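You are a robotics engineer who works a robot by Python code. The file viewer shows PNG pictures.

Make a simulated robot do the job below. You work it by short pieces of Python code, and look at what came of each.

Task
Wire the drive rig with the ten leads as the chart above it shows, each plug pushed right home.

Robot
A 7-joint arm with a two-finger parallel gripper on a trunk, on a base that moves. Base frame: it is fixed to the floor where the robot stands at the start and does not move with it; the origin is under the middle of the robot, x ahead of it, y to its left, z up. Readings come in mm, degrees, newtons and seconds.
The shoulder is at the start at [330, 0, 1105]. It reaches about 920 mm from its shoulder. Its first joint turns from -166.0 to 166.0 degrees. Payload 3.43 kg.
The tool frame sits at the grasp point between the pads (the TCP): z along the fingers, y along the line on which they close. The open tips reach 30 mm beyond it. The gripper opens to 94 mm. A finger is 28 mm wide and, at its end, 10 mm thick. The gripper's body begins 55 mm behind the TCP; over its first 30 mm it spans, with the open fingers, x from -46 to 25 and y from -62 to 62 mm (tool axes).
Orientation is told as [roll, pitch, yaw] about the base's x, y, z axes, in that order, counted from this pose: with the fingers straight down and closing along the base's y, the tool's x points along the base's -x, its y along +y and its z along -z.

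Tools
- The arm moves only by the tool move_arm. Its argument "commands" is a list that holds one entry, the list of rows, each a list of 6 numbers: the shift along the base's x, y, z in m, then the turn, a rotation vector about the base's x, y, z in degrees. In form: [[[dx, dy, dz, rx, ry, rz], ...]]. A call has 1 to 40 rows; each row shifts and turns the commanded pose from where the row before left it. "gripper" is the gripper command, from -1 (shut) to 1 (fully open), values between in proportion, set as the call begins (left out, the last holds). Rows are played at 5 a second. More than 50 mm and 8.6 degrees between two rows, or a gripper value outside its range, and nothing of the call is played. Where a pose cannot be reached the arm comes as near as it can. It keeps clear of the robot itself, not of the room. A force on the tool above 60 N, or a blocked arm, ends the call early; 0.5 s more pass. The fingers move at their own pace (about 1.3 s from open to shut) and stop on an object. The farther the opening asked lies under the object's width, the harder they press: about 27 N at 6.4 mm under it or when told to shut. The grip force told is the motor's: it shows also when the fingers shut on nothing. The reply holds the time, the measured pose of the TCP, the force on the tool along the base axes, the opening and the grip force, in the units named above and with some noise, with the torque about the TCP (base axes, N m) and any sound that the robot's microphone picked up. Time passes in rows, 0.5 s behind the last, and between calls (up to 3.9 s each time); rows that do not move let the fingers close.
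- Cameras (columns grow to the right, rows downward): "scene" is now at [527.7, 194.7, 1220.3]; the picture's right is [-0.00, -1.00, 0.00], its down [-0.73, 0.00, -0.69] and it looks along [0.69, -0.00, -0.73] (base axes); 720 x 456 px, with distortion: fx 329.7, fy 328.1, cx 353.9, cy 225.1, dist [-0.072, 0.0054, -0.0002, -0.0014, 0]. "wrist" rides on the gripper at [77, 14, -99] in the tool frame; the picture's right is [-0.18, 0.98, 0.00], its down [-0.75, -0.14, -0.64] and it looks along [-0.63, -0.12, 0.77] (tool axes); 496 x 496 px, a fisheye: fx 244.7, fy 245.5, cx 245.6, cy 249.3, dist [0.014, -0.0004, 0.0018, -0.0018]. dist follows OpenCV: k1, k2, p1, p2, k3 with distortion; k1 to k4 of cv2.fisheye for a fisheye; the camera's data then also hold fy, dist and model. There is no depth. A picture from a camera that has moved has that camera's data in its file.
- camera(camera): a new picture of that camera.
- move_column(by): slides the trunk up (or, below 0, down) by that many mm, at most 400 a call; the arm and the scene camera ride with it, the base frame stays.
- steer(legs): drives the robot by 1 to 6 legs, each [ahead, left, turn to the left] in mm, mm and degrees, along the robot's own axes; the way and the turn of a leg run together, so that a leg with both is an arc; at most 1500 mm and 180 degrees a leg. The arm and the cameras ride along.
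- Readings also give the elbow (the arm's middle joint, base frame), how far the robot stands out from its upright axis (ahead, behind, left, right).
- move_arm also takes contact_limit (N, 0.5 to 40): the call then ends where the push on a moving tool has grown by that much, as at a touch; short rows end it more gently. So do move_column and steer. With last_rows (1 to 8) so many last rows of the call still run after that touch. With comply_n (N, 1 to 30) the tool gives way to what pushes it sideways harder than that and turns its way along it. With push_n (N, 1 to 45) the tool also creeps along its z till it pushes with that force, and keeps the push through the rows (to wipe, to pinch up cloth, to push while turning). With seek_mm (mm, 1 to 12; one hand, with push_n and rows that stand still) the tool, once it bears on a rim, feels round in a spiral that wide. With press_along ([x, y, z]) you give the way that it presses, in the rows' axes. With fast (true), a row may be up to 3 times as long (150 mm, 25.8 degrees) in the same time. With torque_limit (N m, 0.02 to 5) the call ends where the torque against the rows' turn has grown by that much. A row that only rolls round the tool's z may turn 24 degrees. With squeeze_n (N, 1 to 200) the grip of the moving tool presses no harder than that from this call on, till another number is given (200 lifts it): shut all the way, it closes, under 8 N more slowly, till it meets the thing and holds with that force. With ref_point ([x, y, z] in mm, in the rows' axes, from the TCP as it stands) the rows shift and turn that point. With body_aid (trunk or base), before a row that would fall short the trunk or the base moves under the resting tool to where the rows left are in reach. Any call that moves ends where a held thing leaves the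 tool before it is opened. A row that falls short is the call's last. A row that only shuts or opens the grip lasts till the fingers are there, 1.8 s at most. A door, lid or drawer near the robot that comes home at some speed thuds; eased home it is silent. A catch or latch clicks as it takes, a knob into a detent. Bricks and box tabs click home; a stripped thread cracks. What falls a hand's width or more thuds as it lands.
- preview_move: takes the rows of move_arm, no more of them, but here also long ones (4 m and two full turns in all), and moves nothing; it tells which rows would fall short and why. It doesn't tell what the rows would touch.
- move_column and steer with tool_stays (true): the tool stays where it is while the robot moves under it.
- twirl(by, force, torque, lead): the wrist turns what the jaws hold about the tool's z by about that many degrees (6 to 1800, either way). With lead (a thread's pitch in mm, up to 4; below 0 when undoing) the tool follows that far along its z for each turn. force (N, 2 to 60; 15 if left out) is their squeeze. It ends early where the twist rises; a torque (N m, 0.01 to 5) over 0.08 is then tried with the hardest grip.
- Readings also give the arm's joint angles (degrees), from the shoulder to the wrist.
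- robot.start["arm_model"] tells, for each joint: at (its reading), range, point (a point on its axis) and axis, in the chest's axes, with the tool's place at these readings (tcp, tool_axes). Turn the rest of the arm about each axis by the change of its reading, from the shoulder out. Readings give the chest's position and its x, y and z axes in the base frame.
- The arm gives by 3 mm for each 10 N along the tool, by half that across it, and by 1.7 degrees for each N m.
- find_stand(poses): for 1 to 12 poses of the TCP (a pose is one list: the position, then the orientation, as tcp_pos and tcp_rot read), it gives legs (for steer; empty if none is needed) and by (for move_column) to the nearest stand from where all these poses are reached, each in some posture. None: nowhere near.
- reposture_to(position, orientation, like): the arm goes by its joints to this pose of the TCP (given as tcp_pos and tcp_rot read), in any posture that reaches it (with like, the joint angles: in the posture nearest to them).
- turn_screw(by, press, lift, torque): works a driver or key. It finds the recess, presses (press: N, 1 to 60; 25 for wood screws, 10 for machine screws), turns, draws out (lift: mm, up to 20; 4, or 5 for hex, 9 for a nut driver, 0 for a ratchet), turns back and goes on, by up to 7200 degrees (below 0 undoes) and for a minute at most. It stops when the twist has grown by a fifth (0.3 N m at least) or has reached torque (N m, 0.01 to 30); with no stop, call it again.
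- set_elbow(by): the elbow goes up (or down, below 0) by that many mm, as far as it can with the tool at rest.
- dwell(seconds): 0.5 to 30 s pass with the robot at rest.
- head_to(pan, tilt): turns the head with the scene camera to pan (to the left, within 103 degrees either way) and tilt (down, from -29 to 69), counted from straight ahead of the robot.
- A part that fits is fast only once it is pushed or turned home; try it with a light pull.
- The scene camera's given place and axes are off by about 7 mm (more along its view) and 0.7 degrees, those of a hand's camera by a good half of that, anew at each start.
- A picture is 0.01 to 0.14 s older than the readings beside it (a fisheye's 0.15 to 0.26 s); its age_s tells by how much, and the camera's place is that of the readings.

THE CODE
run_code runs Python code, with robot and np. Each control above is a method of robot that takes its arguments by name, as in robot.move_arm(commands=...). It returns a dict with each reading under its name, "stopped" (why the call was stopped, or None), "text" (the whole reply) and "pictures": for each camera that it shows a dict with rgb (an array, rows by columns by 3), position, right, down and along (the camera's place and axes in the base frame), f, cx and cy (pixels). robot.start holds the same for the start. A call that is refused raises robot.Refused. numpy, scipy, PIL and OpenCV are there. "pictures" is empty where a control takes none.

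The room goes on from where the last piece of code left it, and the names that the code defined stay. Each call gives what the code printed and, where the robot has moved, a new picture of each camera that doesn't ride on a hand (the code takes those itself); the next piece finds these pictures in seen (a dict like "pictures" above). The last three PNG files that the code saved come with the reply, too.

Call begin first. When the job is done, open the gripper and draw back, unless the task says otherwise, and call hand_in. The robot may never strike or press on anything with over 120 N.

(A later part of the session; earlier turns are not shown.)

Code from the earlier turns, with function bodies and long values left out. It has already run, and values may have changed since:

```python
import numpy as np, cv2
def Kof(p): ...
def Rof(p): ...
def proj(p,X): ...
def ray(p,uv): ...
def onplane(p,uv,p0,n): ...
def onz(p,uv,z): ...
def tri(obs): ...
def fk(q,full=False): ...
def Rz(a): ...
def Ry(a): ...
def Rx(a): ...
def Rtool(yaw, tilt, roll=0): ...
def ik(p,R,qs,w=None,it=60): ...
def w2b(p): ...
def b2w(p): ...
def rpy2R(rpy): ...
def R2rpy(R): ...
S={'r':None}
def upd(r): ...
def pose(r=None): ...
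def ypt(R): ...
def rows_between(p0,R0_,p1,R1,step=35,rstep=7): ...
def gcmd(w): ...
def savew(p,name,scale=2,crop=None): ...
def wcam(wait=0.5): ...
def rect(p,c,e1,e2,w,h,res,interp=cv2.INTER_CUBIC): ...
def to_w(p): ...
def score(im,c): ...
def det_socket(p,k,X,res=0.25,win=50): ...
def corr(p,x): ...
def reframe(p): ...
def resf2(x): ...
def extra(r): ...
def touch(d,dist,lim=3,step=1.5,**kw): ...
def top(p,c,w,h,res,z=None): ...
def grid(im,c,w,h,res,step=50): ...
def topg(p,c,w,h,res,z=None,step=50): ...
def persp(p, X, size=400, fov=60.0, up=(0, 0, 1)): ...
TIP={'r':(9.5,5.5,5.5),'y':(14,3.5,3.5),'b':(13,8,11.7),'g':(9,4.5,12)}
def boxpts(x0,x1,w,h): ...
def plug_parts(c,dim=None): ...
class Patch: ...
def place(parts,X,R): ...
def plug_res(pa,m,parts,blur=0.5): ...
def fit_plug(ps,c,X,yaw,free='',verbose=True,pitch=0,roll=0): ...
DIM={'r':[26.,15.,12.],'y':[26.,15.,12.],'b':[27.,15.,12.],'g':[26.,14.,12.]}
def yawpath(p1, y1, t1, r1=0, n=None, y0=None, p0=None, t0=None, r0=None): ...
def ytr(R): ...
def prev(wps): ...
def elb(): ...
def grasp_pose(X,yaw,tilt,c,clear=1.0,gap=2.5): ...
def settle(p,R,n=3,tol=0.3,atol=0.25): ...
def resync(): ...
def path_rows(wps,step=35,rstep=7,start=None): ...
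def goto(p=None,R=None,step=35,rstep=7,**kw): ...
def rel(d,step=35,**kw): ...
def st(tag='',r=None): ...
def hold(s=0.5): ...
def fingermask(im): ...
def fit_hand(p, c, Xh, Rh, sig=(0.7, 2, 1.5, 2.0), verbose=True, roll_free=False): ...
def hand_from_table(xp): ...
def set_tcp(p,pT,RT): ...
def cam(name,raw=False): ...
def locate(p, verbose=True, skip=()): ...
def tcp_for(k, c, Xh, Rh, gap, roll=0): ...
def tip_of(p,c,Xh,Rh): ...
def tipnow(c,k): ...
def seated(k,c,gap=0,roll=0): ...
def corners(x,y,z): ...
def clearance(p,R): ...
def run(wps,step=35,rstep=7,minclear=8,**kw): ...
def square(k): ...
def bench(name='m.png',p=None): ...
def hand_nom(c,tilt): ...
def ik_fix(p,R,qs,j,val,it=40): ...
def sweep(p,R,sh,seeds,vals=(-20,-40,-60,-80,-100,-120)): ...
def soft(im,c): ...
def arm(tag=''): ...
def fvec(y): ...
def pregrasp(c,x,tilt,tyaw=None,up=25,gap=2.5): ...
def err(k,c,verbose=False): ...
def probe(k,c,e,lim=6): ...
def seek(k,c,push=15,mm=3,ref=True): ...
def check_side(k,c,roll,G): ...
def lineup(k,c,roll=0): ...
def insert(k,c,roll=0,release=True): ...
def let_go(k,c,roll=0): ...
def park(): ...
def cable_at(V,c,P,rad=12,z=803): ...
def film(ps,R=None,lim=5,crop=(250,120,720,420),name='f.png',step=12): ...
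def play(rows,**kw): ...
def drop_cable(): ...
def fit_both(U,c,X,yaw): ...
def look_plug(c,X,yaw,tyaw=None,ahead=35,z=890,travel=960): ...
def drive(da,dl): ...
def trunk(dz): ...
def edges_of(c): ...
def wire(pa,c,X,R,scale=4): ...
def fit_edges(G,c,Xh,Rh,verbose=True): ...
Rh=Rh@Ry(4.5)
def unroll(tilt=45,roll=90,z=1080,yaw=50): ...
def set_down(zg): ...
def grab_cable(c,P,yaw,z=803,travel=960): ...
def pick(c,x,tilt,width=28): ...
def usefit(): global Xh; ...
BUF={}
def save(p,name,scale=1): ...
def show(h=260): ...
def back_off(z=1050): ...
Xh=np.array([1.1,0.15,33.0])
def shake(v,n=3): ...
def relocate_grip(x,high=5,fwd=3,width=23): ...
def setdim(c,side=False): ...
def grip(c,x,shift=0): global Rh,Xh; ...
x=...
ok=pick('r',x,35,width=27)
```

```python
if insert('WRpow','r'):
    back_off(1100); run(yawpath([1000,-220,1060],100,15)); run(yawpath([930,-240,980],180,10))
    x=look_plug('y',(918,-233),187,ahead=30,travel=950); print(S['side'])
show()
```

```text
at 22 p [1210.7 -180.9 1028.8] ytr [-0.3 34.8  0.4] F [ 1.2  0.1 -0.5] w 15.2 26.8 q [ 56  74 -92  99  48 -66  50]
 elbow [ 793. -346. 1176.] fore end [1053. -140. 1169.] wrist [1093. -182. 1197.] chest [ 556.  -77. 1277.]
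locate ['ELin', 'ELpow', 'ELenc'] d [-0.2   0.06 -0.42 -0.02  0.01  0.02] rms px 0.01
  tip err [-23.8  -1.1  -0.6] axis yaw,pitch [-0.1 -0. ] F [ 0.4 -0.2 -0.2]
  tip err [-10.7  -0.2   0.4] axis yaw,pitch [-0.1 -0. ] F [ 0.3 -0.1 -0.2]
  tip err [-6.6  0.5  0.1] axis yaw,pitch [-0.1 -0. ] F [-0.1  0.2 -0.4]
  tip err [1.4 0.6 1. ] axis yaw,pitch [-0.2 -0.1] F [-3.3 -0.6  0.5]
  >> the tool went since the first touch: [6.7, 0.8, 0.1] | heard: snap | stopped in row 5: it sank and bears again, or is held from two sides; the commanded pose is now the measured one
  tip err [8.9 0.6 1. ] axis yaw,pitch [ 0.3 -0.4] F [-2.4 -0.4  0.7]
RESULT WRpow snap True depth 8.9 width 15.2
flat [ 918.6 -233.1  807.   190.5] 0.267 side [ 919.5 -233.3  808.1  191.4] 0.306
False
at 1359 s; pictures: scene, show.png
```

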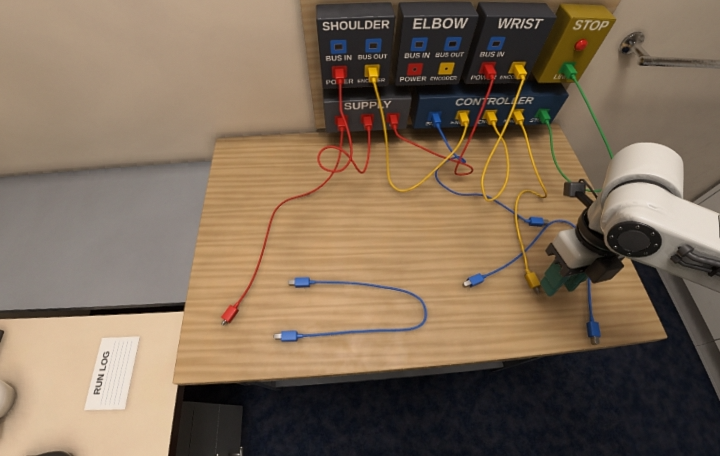

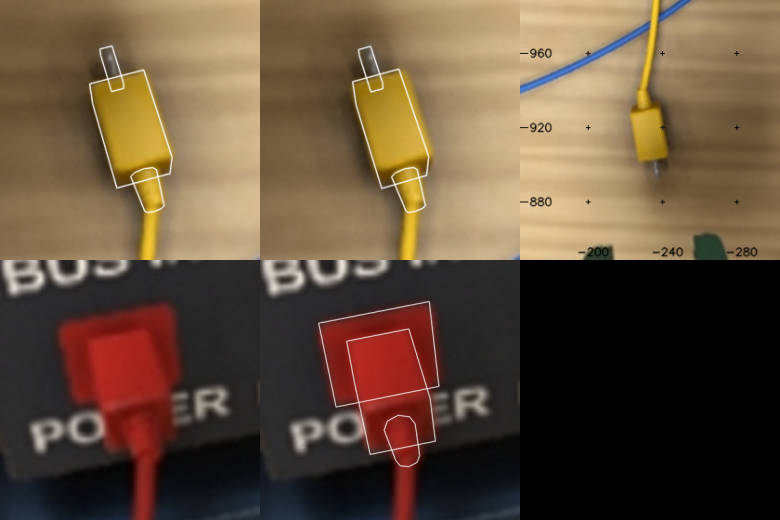

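```python
ok=pick('y',x,35,width=27); print(ok)
if ok:
    goto([950,-225,960],Rtool(185,30),step=20); run(yawpath([1010,-170,1020],90,25),step=20,contact_limit=4)
    if not S['r']['stopped']: run(yawpath([1080,-110,1045],0,33),step=20,contact_limit=4)
    if not S['r']['stopped']: goto([1170,-97,1045],Rtool(0,35),step=15,contact_limit=4)
    G=wcam(); savew(G,'w.png',1.1); st()
show()
```

```text
pre p [ 938.  -230.9  860.5] ytr [190.2  34.7  -0.2] F [-0.3 -0.5  0.7] w 27.0 0.0 q [  59   75 -112   98   91 -100 -146]
 elbow [ 774. -358. 1166.] fore end [1014. -162. 1049.] wrist [1053. -210. 1028.] chest [ 556.  -77. 1276.]
clear [153.  50.]
y [ 921.4 -233.8  807.   188.     0.     0.    26.    15.    12.8] rms 0.268
side shift 1.2
  >> stopped in row 10: touch
shut p [ 934.2 -230.3  833.3] ytr [190.5  35.    0.2] F [0.1 0.1 0.2] w 15.0 26.4 q [  58   72 -114   95   88  -99 -147]
from table [ 1.13  0.2  30.76]
hand fit d(along,side,up,pitch) [ 1.1 -0.4 -2.3 -0.8] rms 0.267 Xh [ 1.6 -0.2 33.3]
hand fit d(along,side,up,pitch) [ 1.7 -0.7 -2.  -1.6] rms 0.285 Xh [ 0.9 -0.5 33.4]
Xh [ 1.25  0.15 32.04]
True
 p [1168.3  -97.8 1045.4] ytr [ 0.1 35.1  0.1] F [-0.2  0.  -0.4] w 15.1 27.1 q [ 53  78 -97 111  45 -71  66]
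at 1385 s; pictures: scene, w.png, show.png
```

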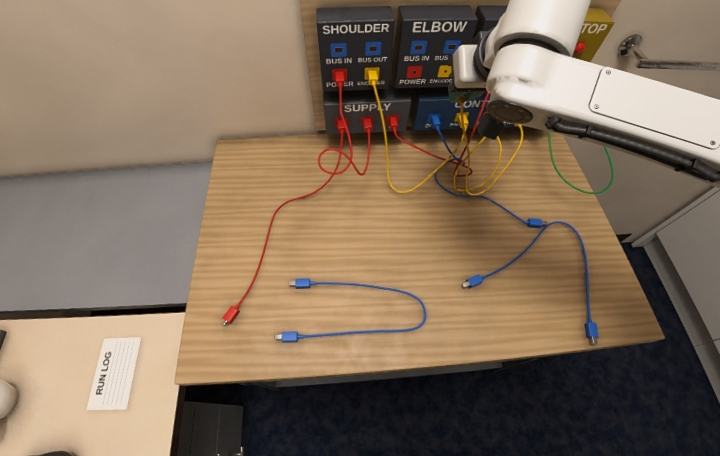

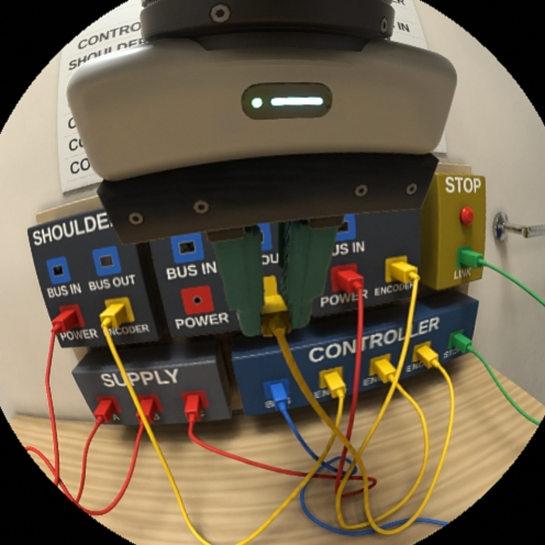

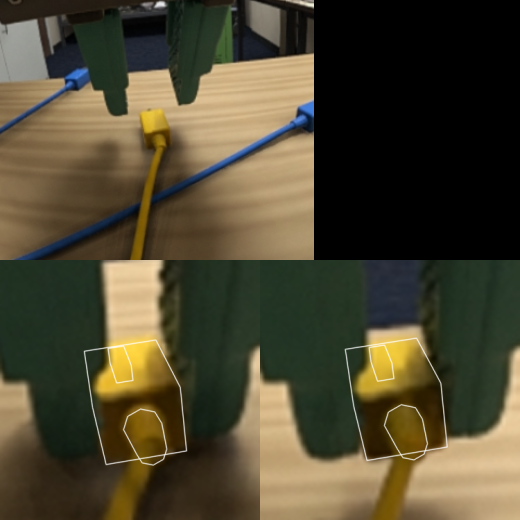

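```python
Xh=np.array([1.2,0.15,32.8])
if insert('ELenc','y'):
    back_off(1100); run(yawpath([1020,60,1080],70,15)); drive(0,70); run(yawpath([920,300,980],150,10))
    x=look_plug('r',(897,320),150,ahead=30,travel=950); print(S['side']); st()
show()
```

```text
at 22 p [1209.1 -100.9 1030.5] ytr [ 0.  35.   0.1] F [-0.1 -0.4  0.6] w 15.1 26.2 q [ 49  78 -97 101  46 -67  63]
 elbow [ 828. -318. 1201.] fore end [1045.  -70. 1166.] wrist [1092. -100. 1199.] chest [ 555.  -77. 1280.]
locate ['SHin', 'SHout', 'ELpow'] d [-0.03  0.29 -0.36  0.03  0.02 -0.03] rms px 0.03
  tip err [-23.2  -0.7   0.4] axis yaw,pitch [-0.  0.] F [-0.2 -0.2 -0.1]
  tip err [-10.4  -0.4   0.4] axis yaw,pitch [0.  0.1] F [ 0.1  0.1 -0.2]
  tip err [-7.5  0.3 -0.6] axis yaw,pitch [-0. -0.] F [-0.   0.2 -0.2]
  tip err [-6.3  0.3 -0.1] axis yaw,pitch [-0. -0.] F [ 0.1 -0.2 -0. ]
  >> stopped in row 15: touch
  tip err [3.8 0.4 0.5] axis yaw,pitch [0.  0.5] F [1.9 0.3 2. ]
  >> the tool went since the first touch: [5.3, 2.1, 0.1] | heard: snap | stopped in row 5: it sank and bears again, or is held from two sides; the commanded pose is now the measured one
  tip err [11.1  0.6  0.4] axis yaw,pitch [-0.5 -0. ] F [-0.1 -1.4  1.3]
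RESULT ELenc snap True depth 11.1 width 15.0
drive None [ 555.   -6. 1268.]
flat [897.3 317.8 807.  147.6] 0.153 side [897.9 317.2 808.1 148.7] 0.282
False
 p [873.2 335.2 890.8] ytr [150.  10.   0.] F [ 0.4  0.1 -0.2] w 28.9 0.1 q [  10   73 -106  112   75  -75  -43]
at 1422 s; pictures: scene, show.png
```

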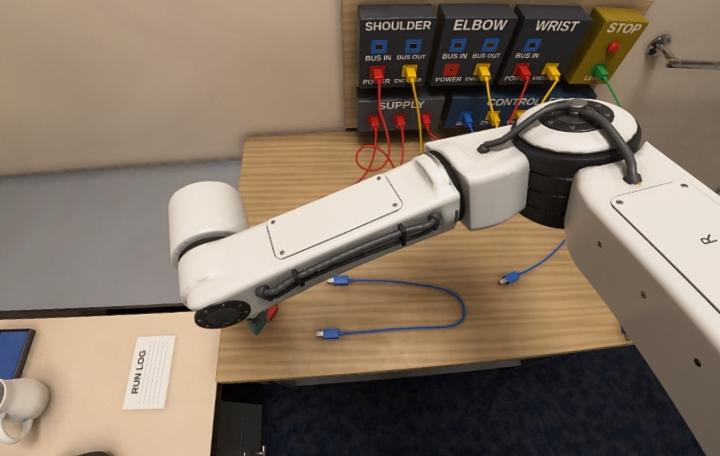

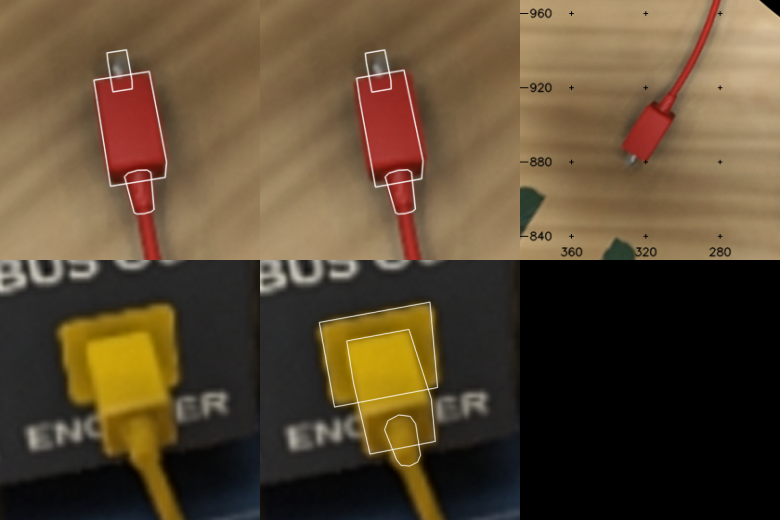

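```python
print(x)
print(st())
import inspect
print(S.keys())
```

```text
[897.26 317.82 807.   147.61   0.     0.    26.    15.    12.8 ]
 p [873.2 335.2 890.8] ytr [150.  10.   0.] F [ 0.4  0.1 -0.2] w 28.9 0.1 q [  10   73 -106  112   75  -75  -43]
None
dict_keys(['r', 'extra', 'cmd', 'pg', 'fits', 'G', 'U', 'x', 'side'])
at 1422 s; pictures: none, as the robot has not moved
```

```python
BUF.clear()
ok=pick('r',x,35,width=27); print(ok); show()
```

```text
pre p [914.1 308.6 858.9] ytr [147.4  35.   -0.1] F [-0.5 -0.1 -0.9] w 27.1 0.2 q [ 18  64 -99  95  97 -71 -72]
 elbow [ 886.  -63. 1111.] fore end [ 961.  256. 1063.] wrist [1014.  246. 1027.] chest [ 556.   -7. 1276.]
clear [193.  50.]
r [897.4 317.4 807.  146.6   0.    0.   26.   15.   12.8] rms 0.187
side shift 0.3
  >> stopped in row 10: touch
shut p [913.  309.7 833.6] ytr [147.4  35.   -0.1] F [-0.2 -0.1 -0.1] w 15.0 26.2 q [  17   63 -100   93   96  -69  -74]
from table [ 0.74  0.2  32.31]
hand fit d(along,side,up,pitch) [ 0.6 -0.1 -0.8 -0.6] rms 0.159 Xh [ 0.7  0.1 33.3]
hand fit d(along,side,up,pitch) [ 1.3 -0.2 -0.7 -1.2] rms 0.18 Xh [ 0.1 -0.  33.6]
Xh [ 0.62  0.15 32.84]
True
at 1434 s; pictures: scene, show.png
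```

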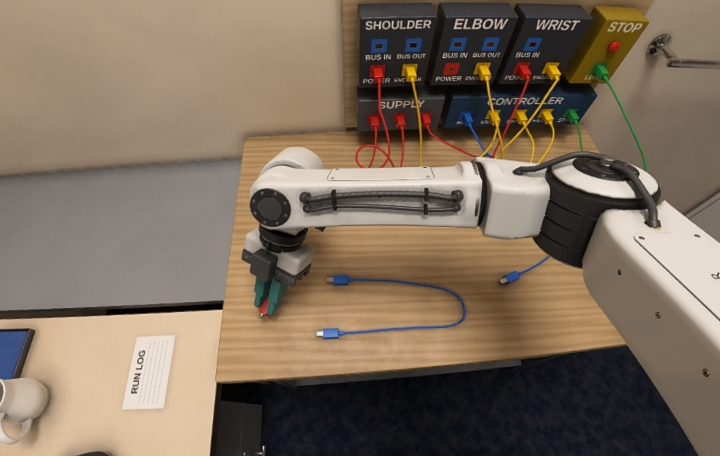

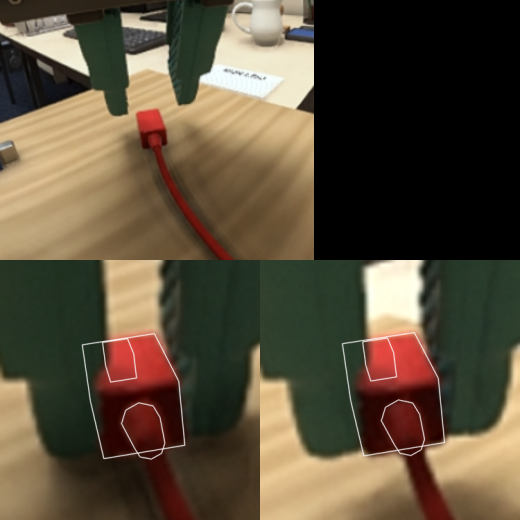

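```python
r=goto([960,275,950],contact_limit=4); st()
r=goto([1010,235,1030],contact_limit=4); st()
wps=yawpath([1080,150,1060],75,30); prev(wps)
r=run(wps,contact_limit=4); st(); arm()
```

```text
p [956.8 275.1 950.5] ytr [147.6  35.1   0. ] F [-0.7 -0.6  0. ] w 15.0 26.9 q [ 21  72 -92  98 105 -78 -73]
 p [1011.1  234.7 1029.5] ytr [147.6  35.1   0.1] F [-1.1 -0.3 -0.5] w 15.0 26.9 q [ 23  79 -84  92 113 -88 -77]
every row is in reach
 p [1080.2  150.3 1062.7] ytr [75.  29.9  0.2] F [-0.6  0.2  0.9] w 15.0 26.9 q [ 44  85 -92 114  87 -60  -4]
 elbow [ 852. -229. 1244.] fore end [ 992.   71. 1243.] wrist [1053.   50. 1240.] chest [ 554.   -7. 1277.]
at 1448 s; pictures: scene
```

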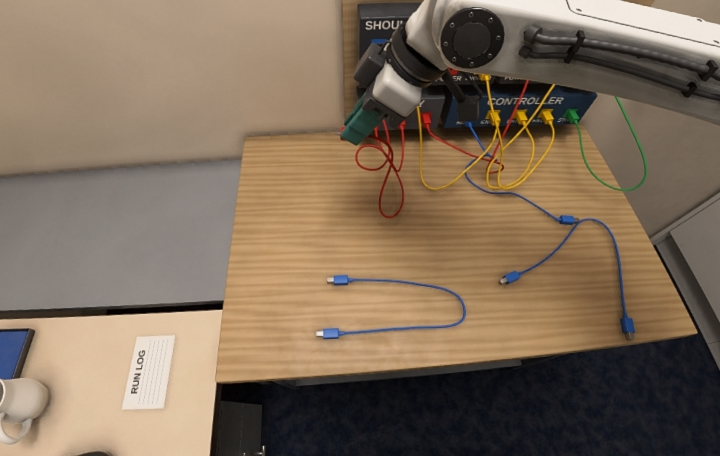

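```python
wps=yawpath([1120,10,1070],0,35); prev(wps)
r=run(wps,contact_limit=4); st()
r=goto([1170,-39,1045],Rtool(0,35),contact_limit=4); st(); arm()
G=wcam(); savew(G,'w.png',1.5)
```

```text
every row is in reach
 p [1119.8    9.1 1070.9] ytr [ 0.2 34.7  0. ] F [-0.5 -0.5 -0.9] w 15.0 27.1 q [ 54  79 -96 122  45 -80  73]
 p [1166.6  -42.  1044.1] ytr [ 0.2 34.7  0. ] F [-0.  -0.5 -0.7] w 15.0 27.0 q [ 55  78 -96 112  46 -72  64]
 elbow [ 802. -276. 1195.] fore end [1003.  -14. 1179.] wrist [1051.  -42. 1212.] chest [ 557.   -7. 1276.]
at 1458 s; pictures: scene, w.png
```

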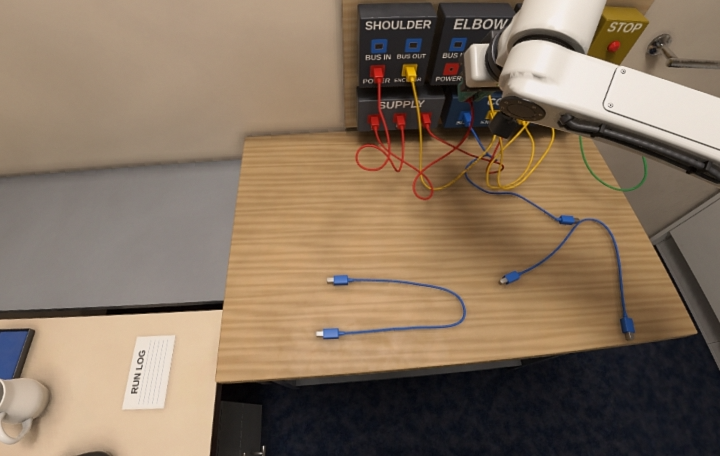

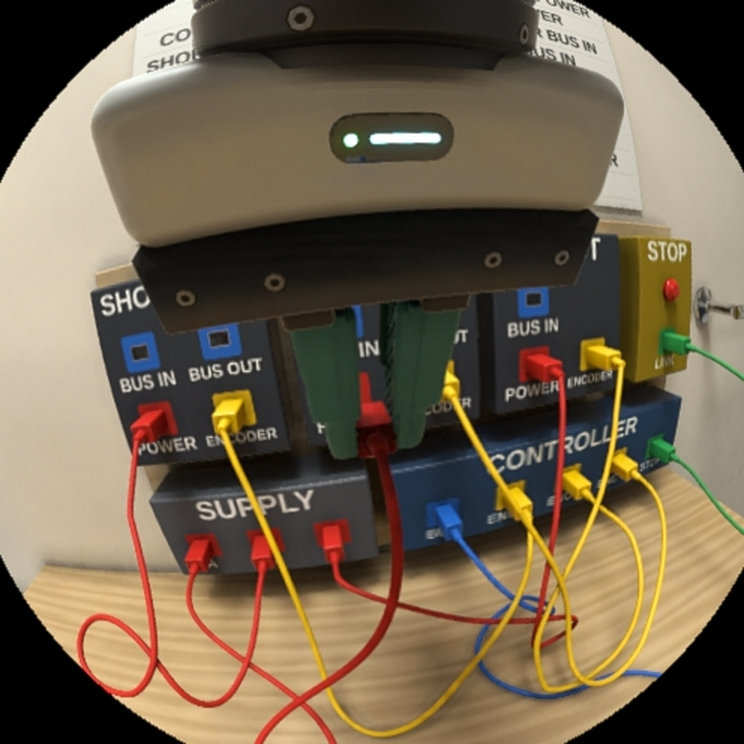

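```python
ok=insert('ELpow','r'); print(ok); show()
```

```text
at 22 p [1211.8  -38.6 1029.5] ytr [ 0.1 35.1 -0.1] F [-0.3 -0.2 -0.8] w 15.0 26.6 q [ 50  78 -96 101  46 -67  61]
 elbow [ 825. -251. 1192.] fore end [1049.   -8. 1164.] wrist [1095.  -39. 1197.] chest [ 556.   -7. 1275.]
locate ['SHin'] d [ 0.15 -0.26 -0.28 -0.01  0.01 -0.01] rms px 0.01
  tip err [-22.6   0.2  -0.7] axis yaw,pitch [0.  0.1] F [ 0.1  0.  -0. ]
  tip err [-11.4   1.1   0.6] axis yaw,pitch [0.1 0.1] F [ 0.2  0.3 -0.6]
  tip err [-6.9 -0.9  0.2] axis yaw,pitch [0.1 0.1] F [-0.2  0.2 -0.9]
  tip err [-6.4 -0.6 -0.1] axis yaw,pitch [0.1 0. ] F [ 0.6 -0.3 -0.4]
  tip err [-5.4  0.2 -0.6] axis yaw,pitch [0.1 0. ] F [ 0.   0.3 -0.2]
  >> stopped in row 13: touch
  tip err [0.5 0.4 0.4] axis yaw,pitch [0.  0.2] F [-1.9 -1.1  2.6]
  >> the tool went since the first touch: [7.5, 1.1, 1.0] | heard: snap | stopped in row 5: it sank and bears again, or is held from two sides; the commanded pose is now the measured one
  tip err [8.6 0.3 0.5] axis yaw,pitch [ 0.3 -1.1] F [-1.6  0.4  0.6]
RESULT ELpow snap True depth 8.6 width 15.0
True
at 1475 s; pictures: scene, show.png
```

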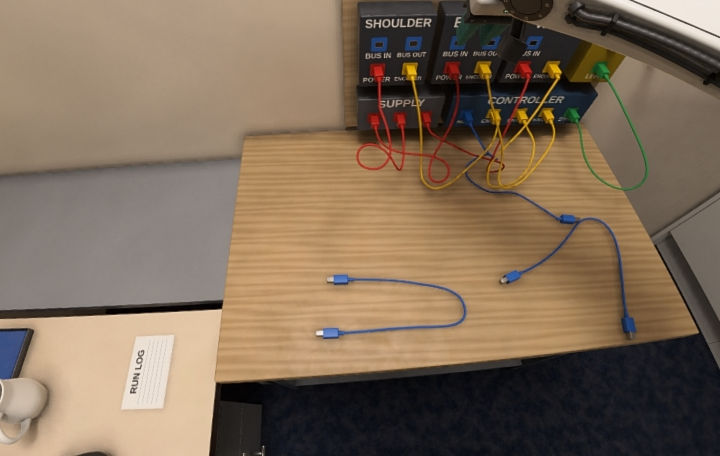

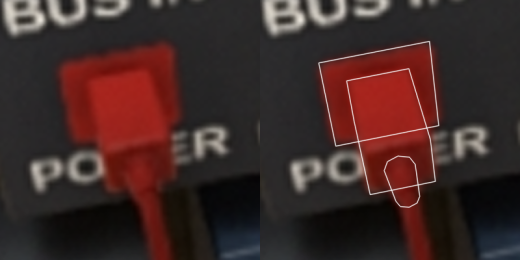

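```python
back_off(1090); p=bench(); st(); arm()
save(topg(p,(1050,-220),400,400,0.5),'m2.png')
```

```text
p [1132.8  -37.3 1112. ] ytr [ 0.3 30.1  0.1] F [0.1 0.3 0.4] w 26.9 0.0 q [ 56  85 -89 118  59 -80  65]
 elbow [ 799. -287. 1245.] fore end [ 979.   -9. 1260.] wrist [1030.  -36. 1289.] chest [ 556.   -7. 1276.]
at 1476 s; pictures: scene, m.png, m2.png
```

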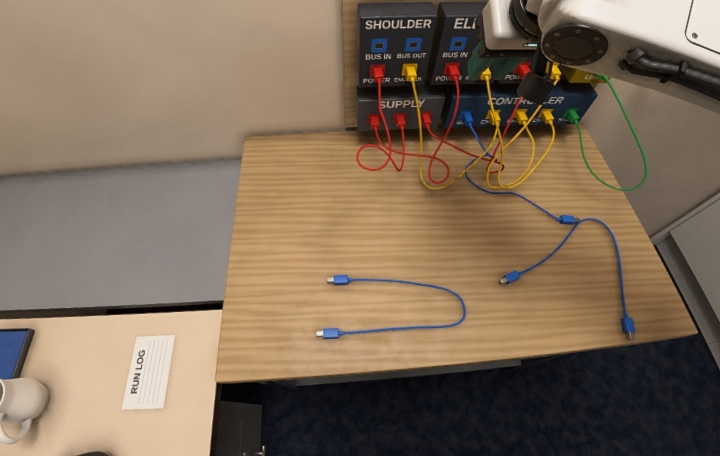

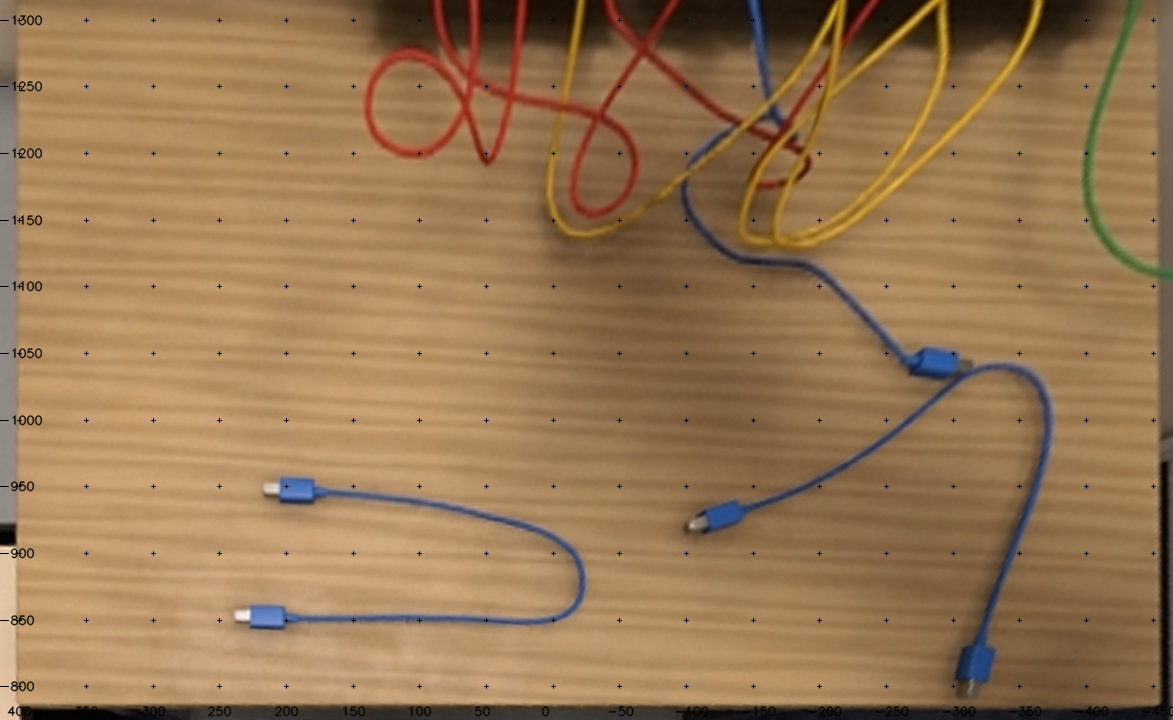

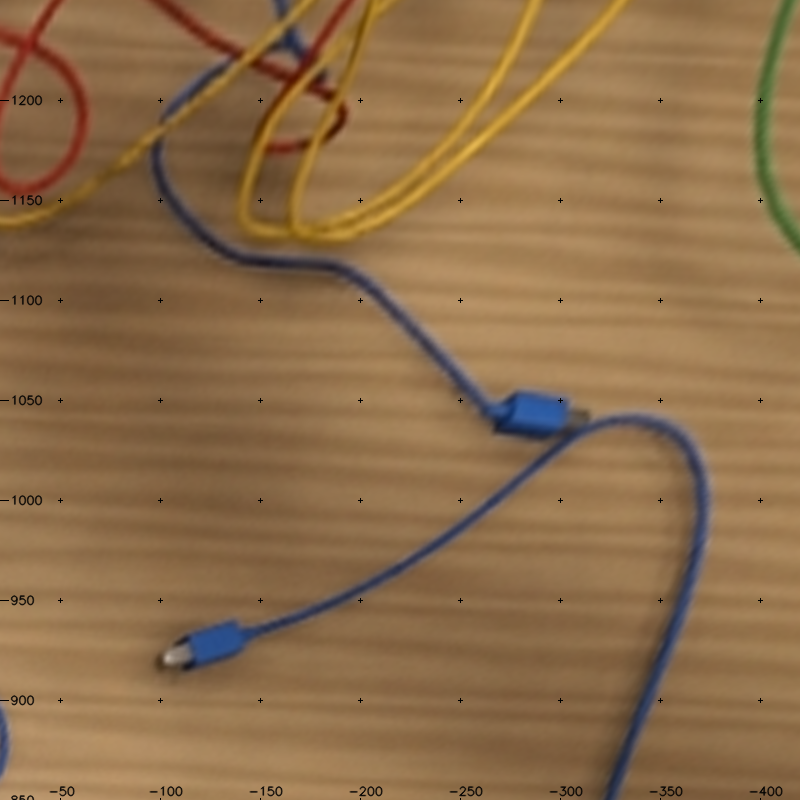

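```python
setdim('b',False)
wps=yawpath([1030,-200,1040],60,10); prev(wps); run(wps,gripper=gcmd(29))
wps=yawpath([1040,-260,960],85,10); prev(wps); run(wps)
x=look_plug('b',(1042,-285),-95,tyaw=85,ahead=30,travel=950); st(); arm()
savew(S['U'],'w.png',1.5); show()
```

```text
every row is in reach
every row is in reach
flat [1042.9 -285.3  807.  -100. ] 0.166 side [1043.  -286.5  808.1  -97.6] 0.287
 p [1044.6 -258.4  890.9] ytr [85.   9.7  0.1] F [-0.2 -0.3  0.1] w 28.9 0.1 q [  72   77 -103   92   85  -73  -63]
 elbow [ 712. -332. 1181.] fore end [1018. -234. 1103.] wrist [1043. -293. 1093.] chest [ 555.   -7. 1273.]
at 1482 s; pictures: scene, w.png, show.png
```

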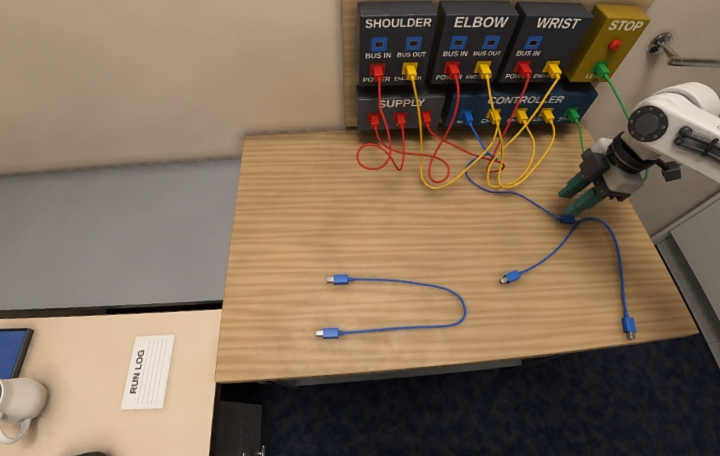

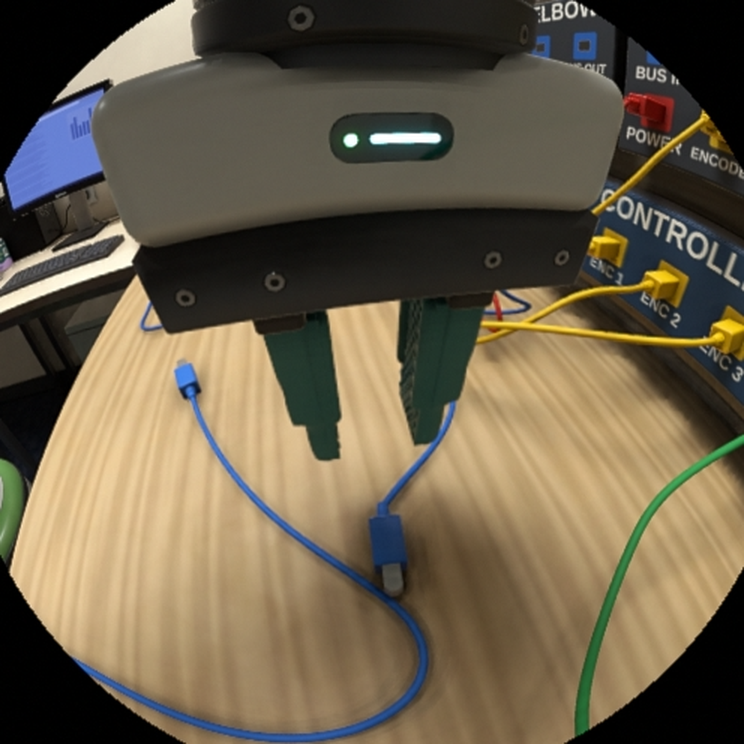

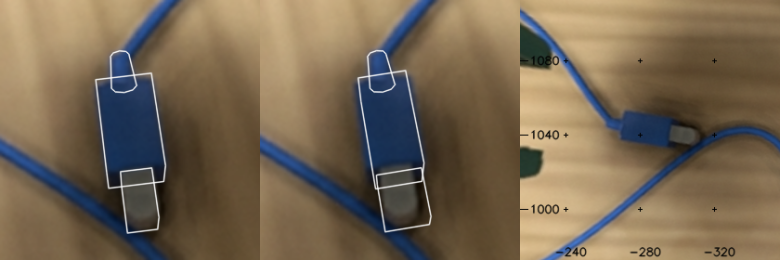

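```python
xr=x.copy(); xr[3]=x[3]+180
ok=relocate_grip(xr,high=5,fwd=1,width=23); print(ok)
if ok:
    zg=S['cmd'][0][2]; print(zg)
    rel([0,0,40],step=8,contact_limit=4); st()
    wps=[([1005,-225,885],Rtool(40,0)),([995,-170,885],Rtool(10,0)),([990,-120,885],Rtool(-20,0)),([995,-70,885],Rtool(-45,0)),([1000,-30,885],Rtool(-65,0)),([1015,25,875],Rtool(-85,0))]
    prev(wps)
    savew(wcam(),'w.png',1.2)
```

```text
down p [1040.9 -285.1  835.1] ytr [80.2 -0.2 -0.1] F [-0.1 -0.2 -0.2] w 23.0 0.1 q [  70   73 -109   87   73  -71  -55]
shut p [1040.2 -283.5  836.4] ytr [80.2 -0.1 -0.1] F [0.1 0.4 0.1] w 14.8 26.6 q [  70   73 -109   87   73  -71  -55]
True
835.9999999999998
 p [1040.  -283.   875.4] ytr [80.2 -0.2 -0.1] F [ 0.1 -0.4  0.2] w 14.8 26.6 q [  71   77 -107   92   76  -74  -54]
every row is in reach
at 1490 s; pictures: scene, w.png
```

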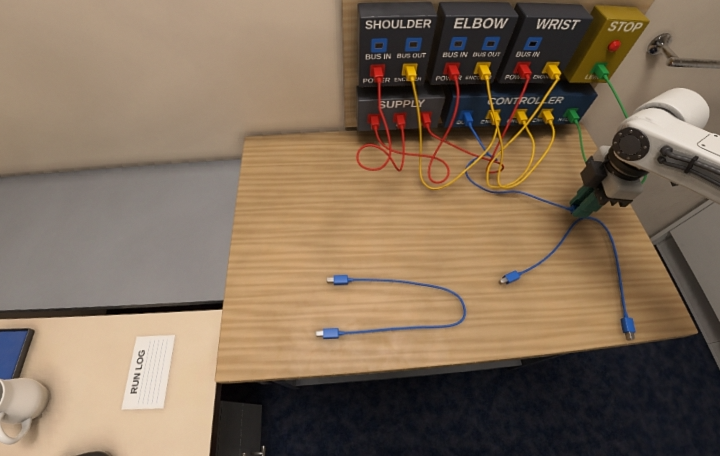

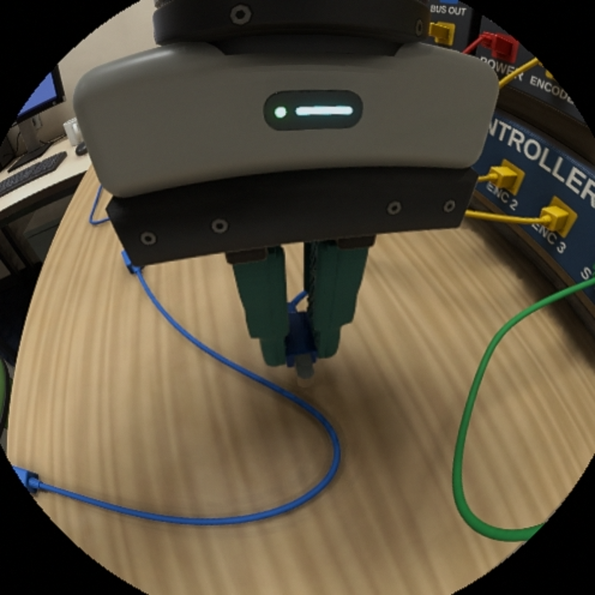

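```python
r=run(wps[:3],contact_limit=4); st(); a1=cam('scene')['rgb']
if not r['stopped']:
    r=run(wps[3:],contact_limit=4); st(); arm()
save(a1,'f.png',1)
savew(wcam(),'w.png',1.2)
```

```text
p [ 989.1 -120.8  885.4] ytr [-20.   -0.1  -0.1] F [-0.2 -0.1  0. ] w 14.8 27.1 q [  72   63 -102  116   60  -92   68]
 p [1013.9   24.8  873.6] ytr [-85.3   0.2  -0.2] F [ 0.1 -0.8  0.3] w 14.9 27.4 q [  52   50  -93  112   51 -102  143]
 elbow [ 762. -202. 1033.] fore end [ 960.   59. 1077.] wrist [1015.   25. 1077.] chest [ 555.   -8. 1274.]
at 1504 s; pictures: scene, f.png, w.png
```

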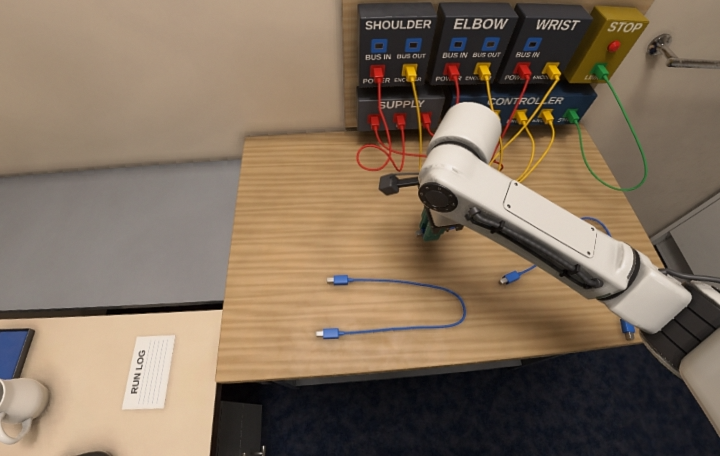

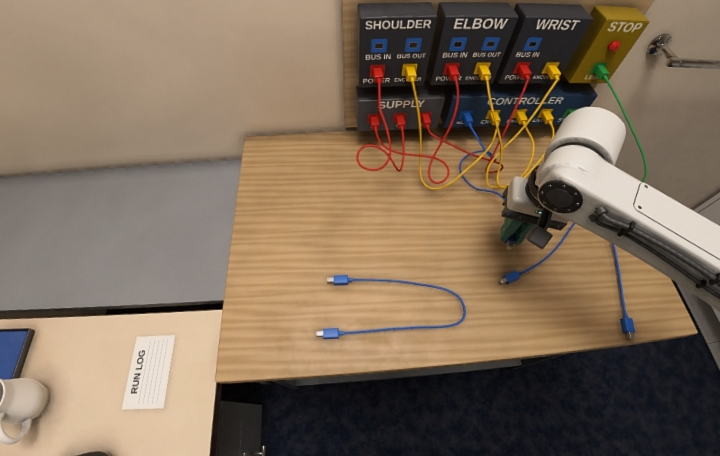

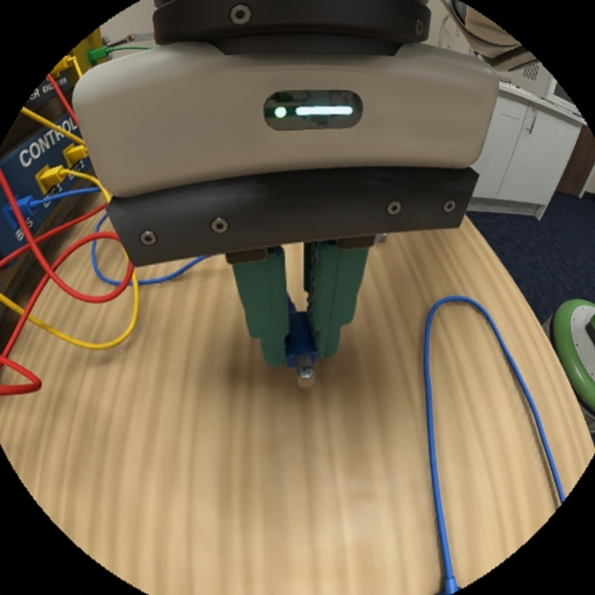

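```python
r=goto([1020,60,860],contact_limit=3); st()
set_down(zg)
rel([0,0,70])
run(yawpath([1020,70,1000],20,10)); run(yawpath([1010,0,1020],80,10))
p=bench(); st()
```

```text
p [1020.9   58.1  861.1] ytr [-85.3   0.2  -0.1] F [-0.  -0.2 -0.9] w 14.8 26.0 q [  47   49  -93  109   50 -100  146]
  >> stopped in row 8: touch
down p [1020.2   61.2  835.7] ytr [-85.3   0.2  -0.1] F [1.  0.2 0.8] w 14.8 26.5 q [ 47  47 -94 106  48 -98 144]
 p [1009.5    0.  1019.6] ytr [80.2  9.9 -0.1] F [ 0.2 -0.   0.9] w 29.0 0.0 q [ 60  83 -94 125  84 -81 -13]
at 1520 s; pictures: scene, m.png
```

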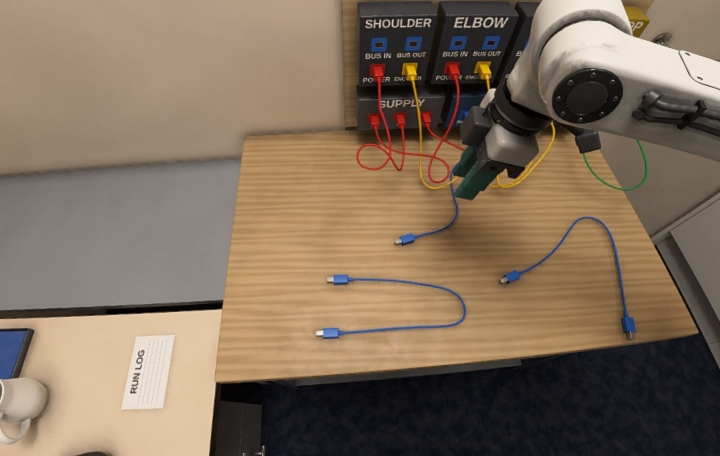

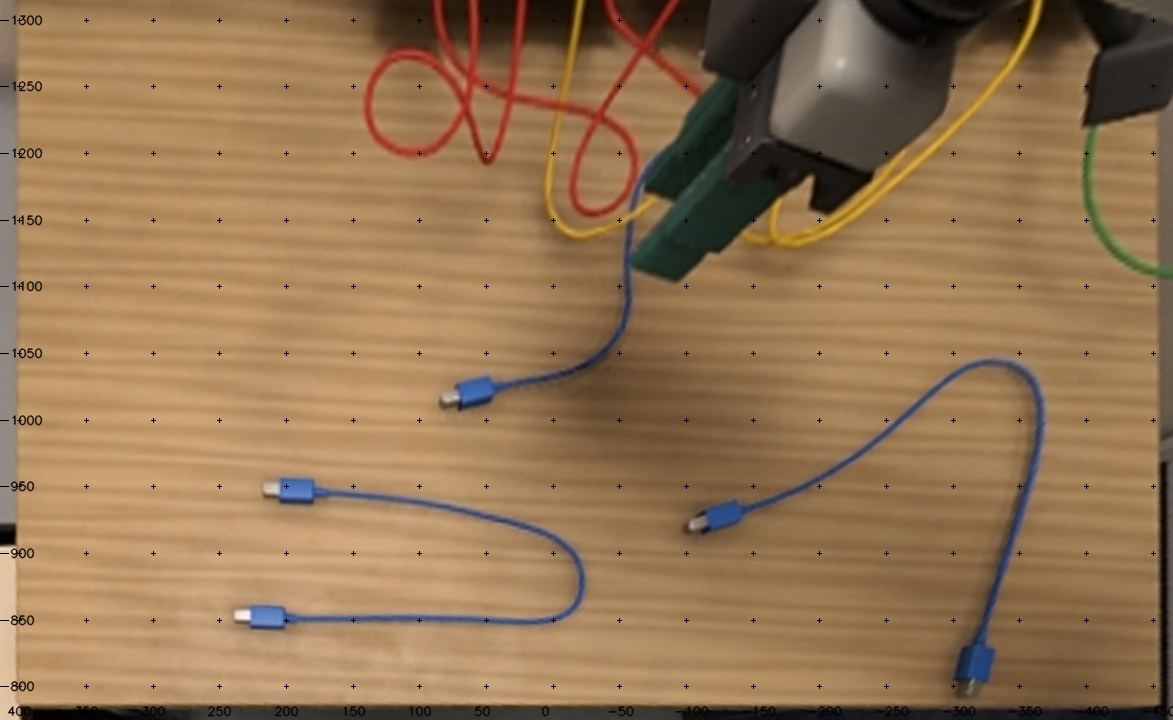

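```python
BUF.clear()
x=look_plug('b',(1020,59),103,ahead=30,travel=950); st(); print(x, DIM['b'],TIP['b'])
savew(S['U'],'w.png',1.5); show()
```

```text
flat [1021.    59.1  807.   104.8] 0.17 side [1021.4   58.1  808.1  104.5] 0.298
 p [1014.3   89.1  891. ] ytr [102.9   9.9   0.2] F [ 0.   0.6 -0.2] w 29.0 0.1 q [  46   73 -106  113   73  -74  -31]
[1021.03   59.14  807.    104.8     0.      0.     26.5    15.     12.8 ] [26.5, 15.0, 12.8] (13, 8, 11.7)
at 1522 s; pictures: scene, w.png, show.png
```

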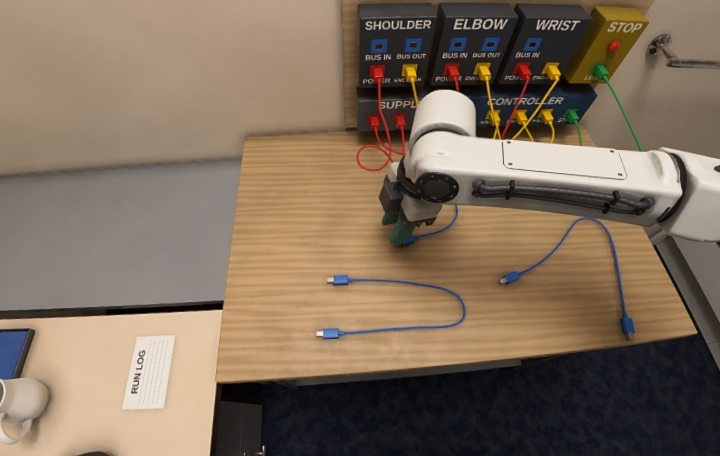

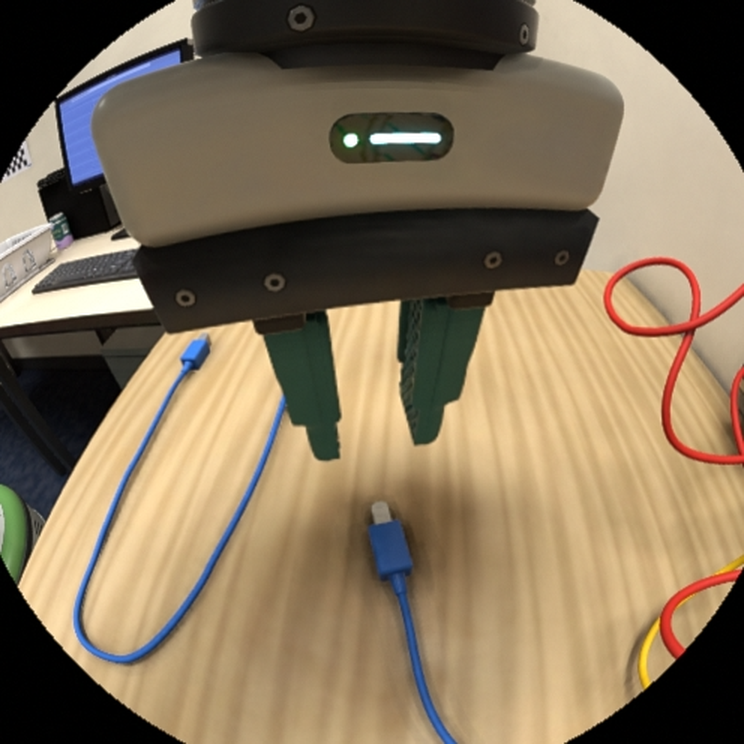

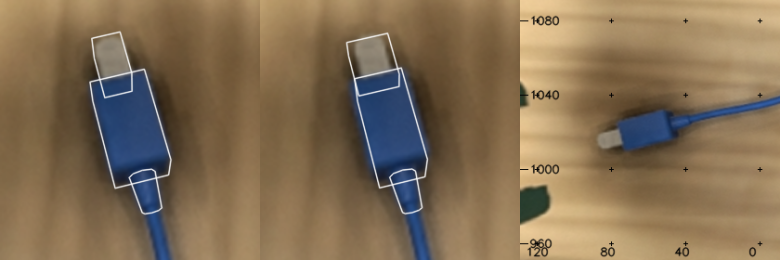

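```python
ok=pick('b',x,45,width=27); print(ok); show()
```

```text
pre p [1023.4   37.9  856.7] ytr [105.   45.1  -0.1] F [-0.4  0.5  0.1] w 26.7 0.0 q [ 58  60 -96  94 102 -70 -74]
 elbow [ 762. -252. 1085.] fore end [1032.  -64. 1046.] wrist [1061. -101. 1002.] chest [ 555.   -7. 1275.]
clear [142.  26.]
b [1020.5   59.4  807.   103.5    0.     0.    26.5   15.    12.8] rms 0.209
side shift 0.4
  >> stopped in row 10: touch
shut p [1026.9   38.5  831.5] ytr [105.   45.   -0.1] F [-0.  -0.1  0.4] w 14.9 27.3 q [ 56  58 -97  90 102 -69 -77]
from table [ 1.61  0.2  32.44]
hand fit d(along,side,up,pitch) [ 0.4 -0.7 -1.1 -0.6] rms 0.087 Xh [ 2.1 -0.5 33.5]
hand fit d(along,side,up,pitch) [ 0.5 -1.  -0.8 -0.9] rms 0.093 Xh [ 1.9 -0.8 33.4]
Xh [ 1.81  0.15 32.94]
True
at 1534 s; pictures: scene, show.png
```

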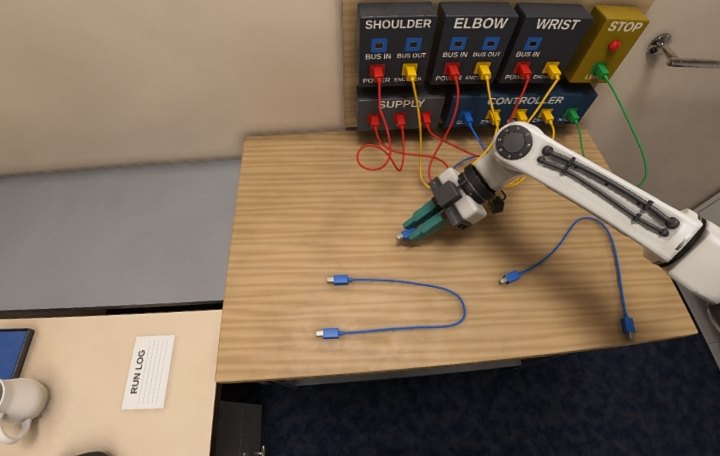

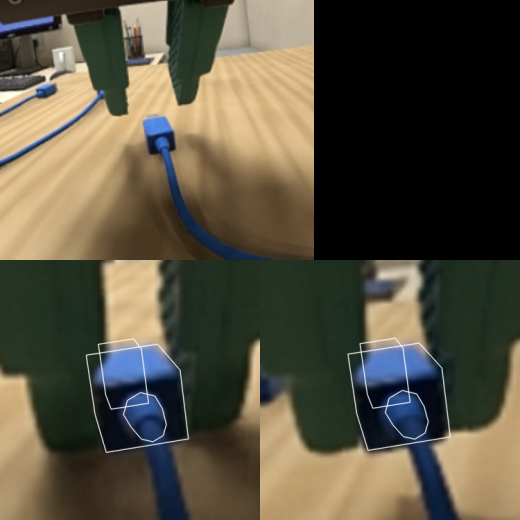

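```python
Xh=np.array([1.8,0.15,32.75])
r=goto([1040,30,930],contact_limit=4); st()
r=goto([1070,20,1020],contact_limit=4); st()
pt,Rt=tcp_for('SHin','b',Xh,Rh,22,90); print(pt, np.round(Rt,2), np.round(Rtool(0,45,90),2))
wps=yawpath([1150,60,1060],0,45,90,y0=105,t0=45,r0=0,n=8); prev(wps+[(pt,Rt)])
```

```text
p [1039.2   30.3  930.8] ytr [105.   45.   -0.1] F [ 0.  -0.2 -0.6] w 14.9 27.1 q [ 58  65 -91  98 106 -74 -69]
 p [1069.5   19.9 1019. ] ytr [104.9  45.1  -0.1] F [ 0.1 -0.4 -0.5] w 14.9 27.6 q [ 55  72 -83  96 114 -79 -66]
[1204.86   76.77 1051.08] [[-0.71 -0.    0.71]
 [ 0.71  0.    0.71]
 [-0.    1.   -0.  ]] [[-0.71  0.    0.71]
 [ 0.71  0.    0.71]
 [-0.    1.   -0.  ]]
every row is in reach
at 1542 s; pictures: scene
```

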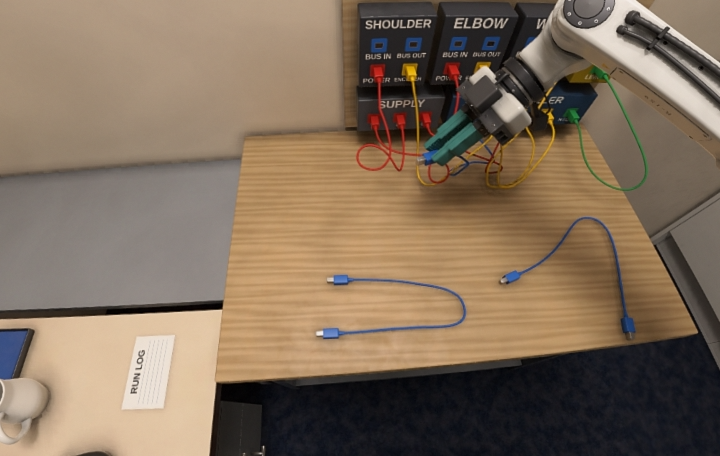

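```python
r=run(wps[:4],rstep=6,contact_limit=4); st()
if not r['stopped']:
    r=run(wps[4:],rstep=6,contact_limit=4); st(); arm()
G=wcam(); savew(G,'w.png',1.5)
```

```text
p [1108.9   40.  1038.8] ytr [52.2 44.8 45.5] F [-0.5  0.2 -0.6] w 14.9 26.4 q [ 56  74 -86  93 125 -59  -9]
 p [1149.7   58.2 1059.6] ytr [243.5 -71.6  89.7] F [-0.8 -0.6  0.2] w 14.9 27.0 q [  64   71 -101  111  131    7   28]
 elbow [ 751. -299. 1150.] fore end [ 983.  -65. 1117.] wrist [1004.  -86. 1060.] chest [ 555.   -7. 1275.]
at 1549 s; pictures: scene, w.png
```

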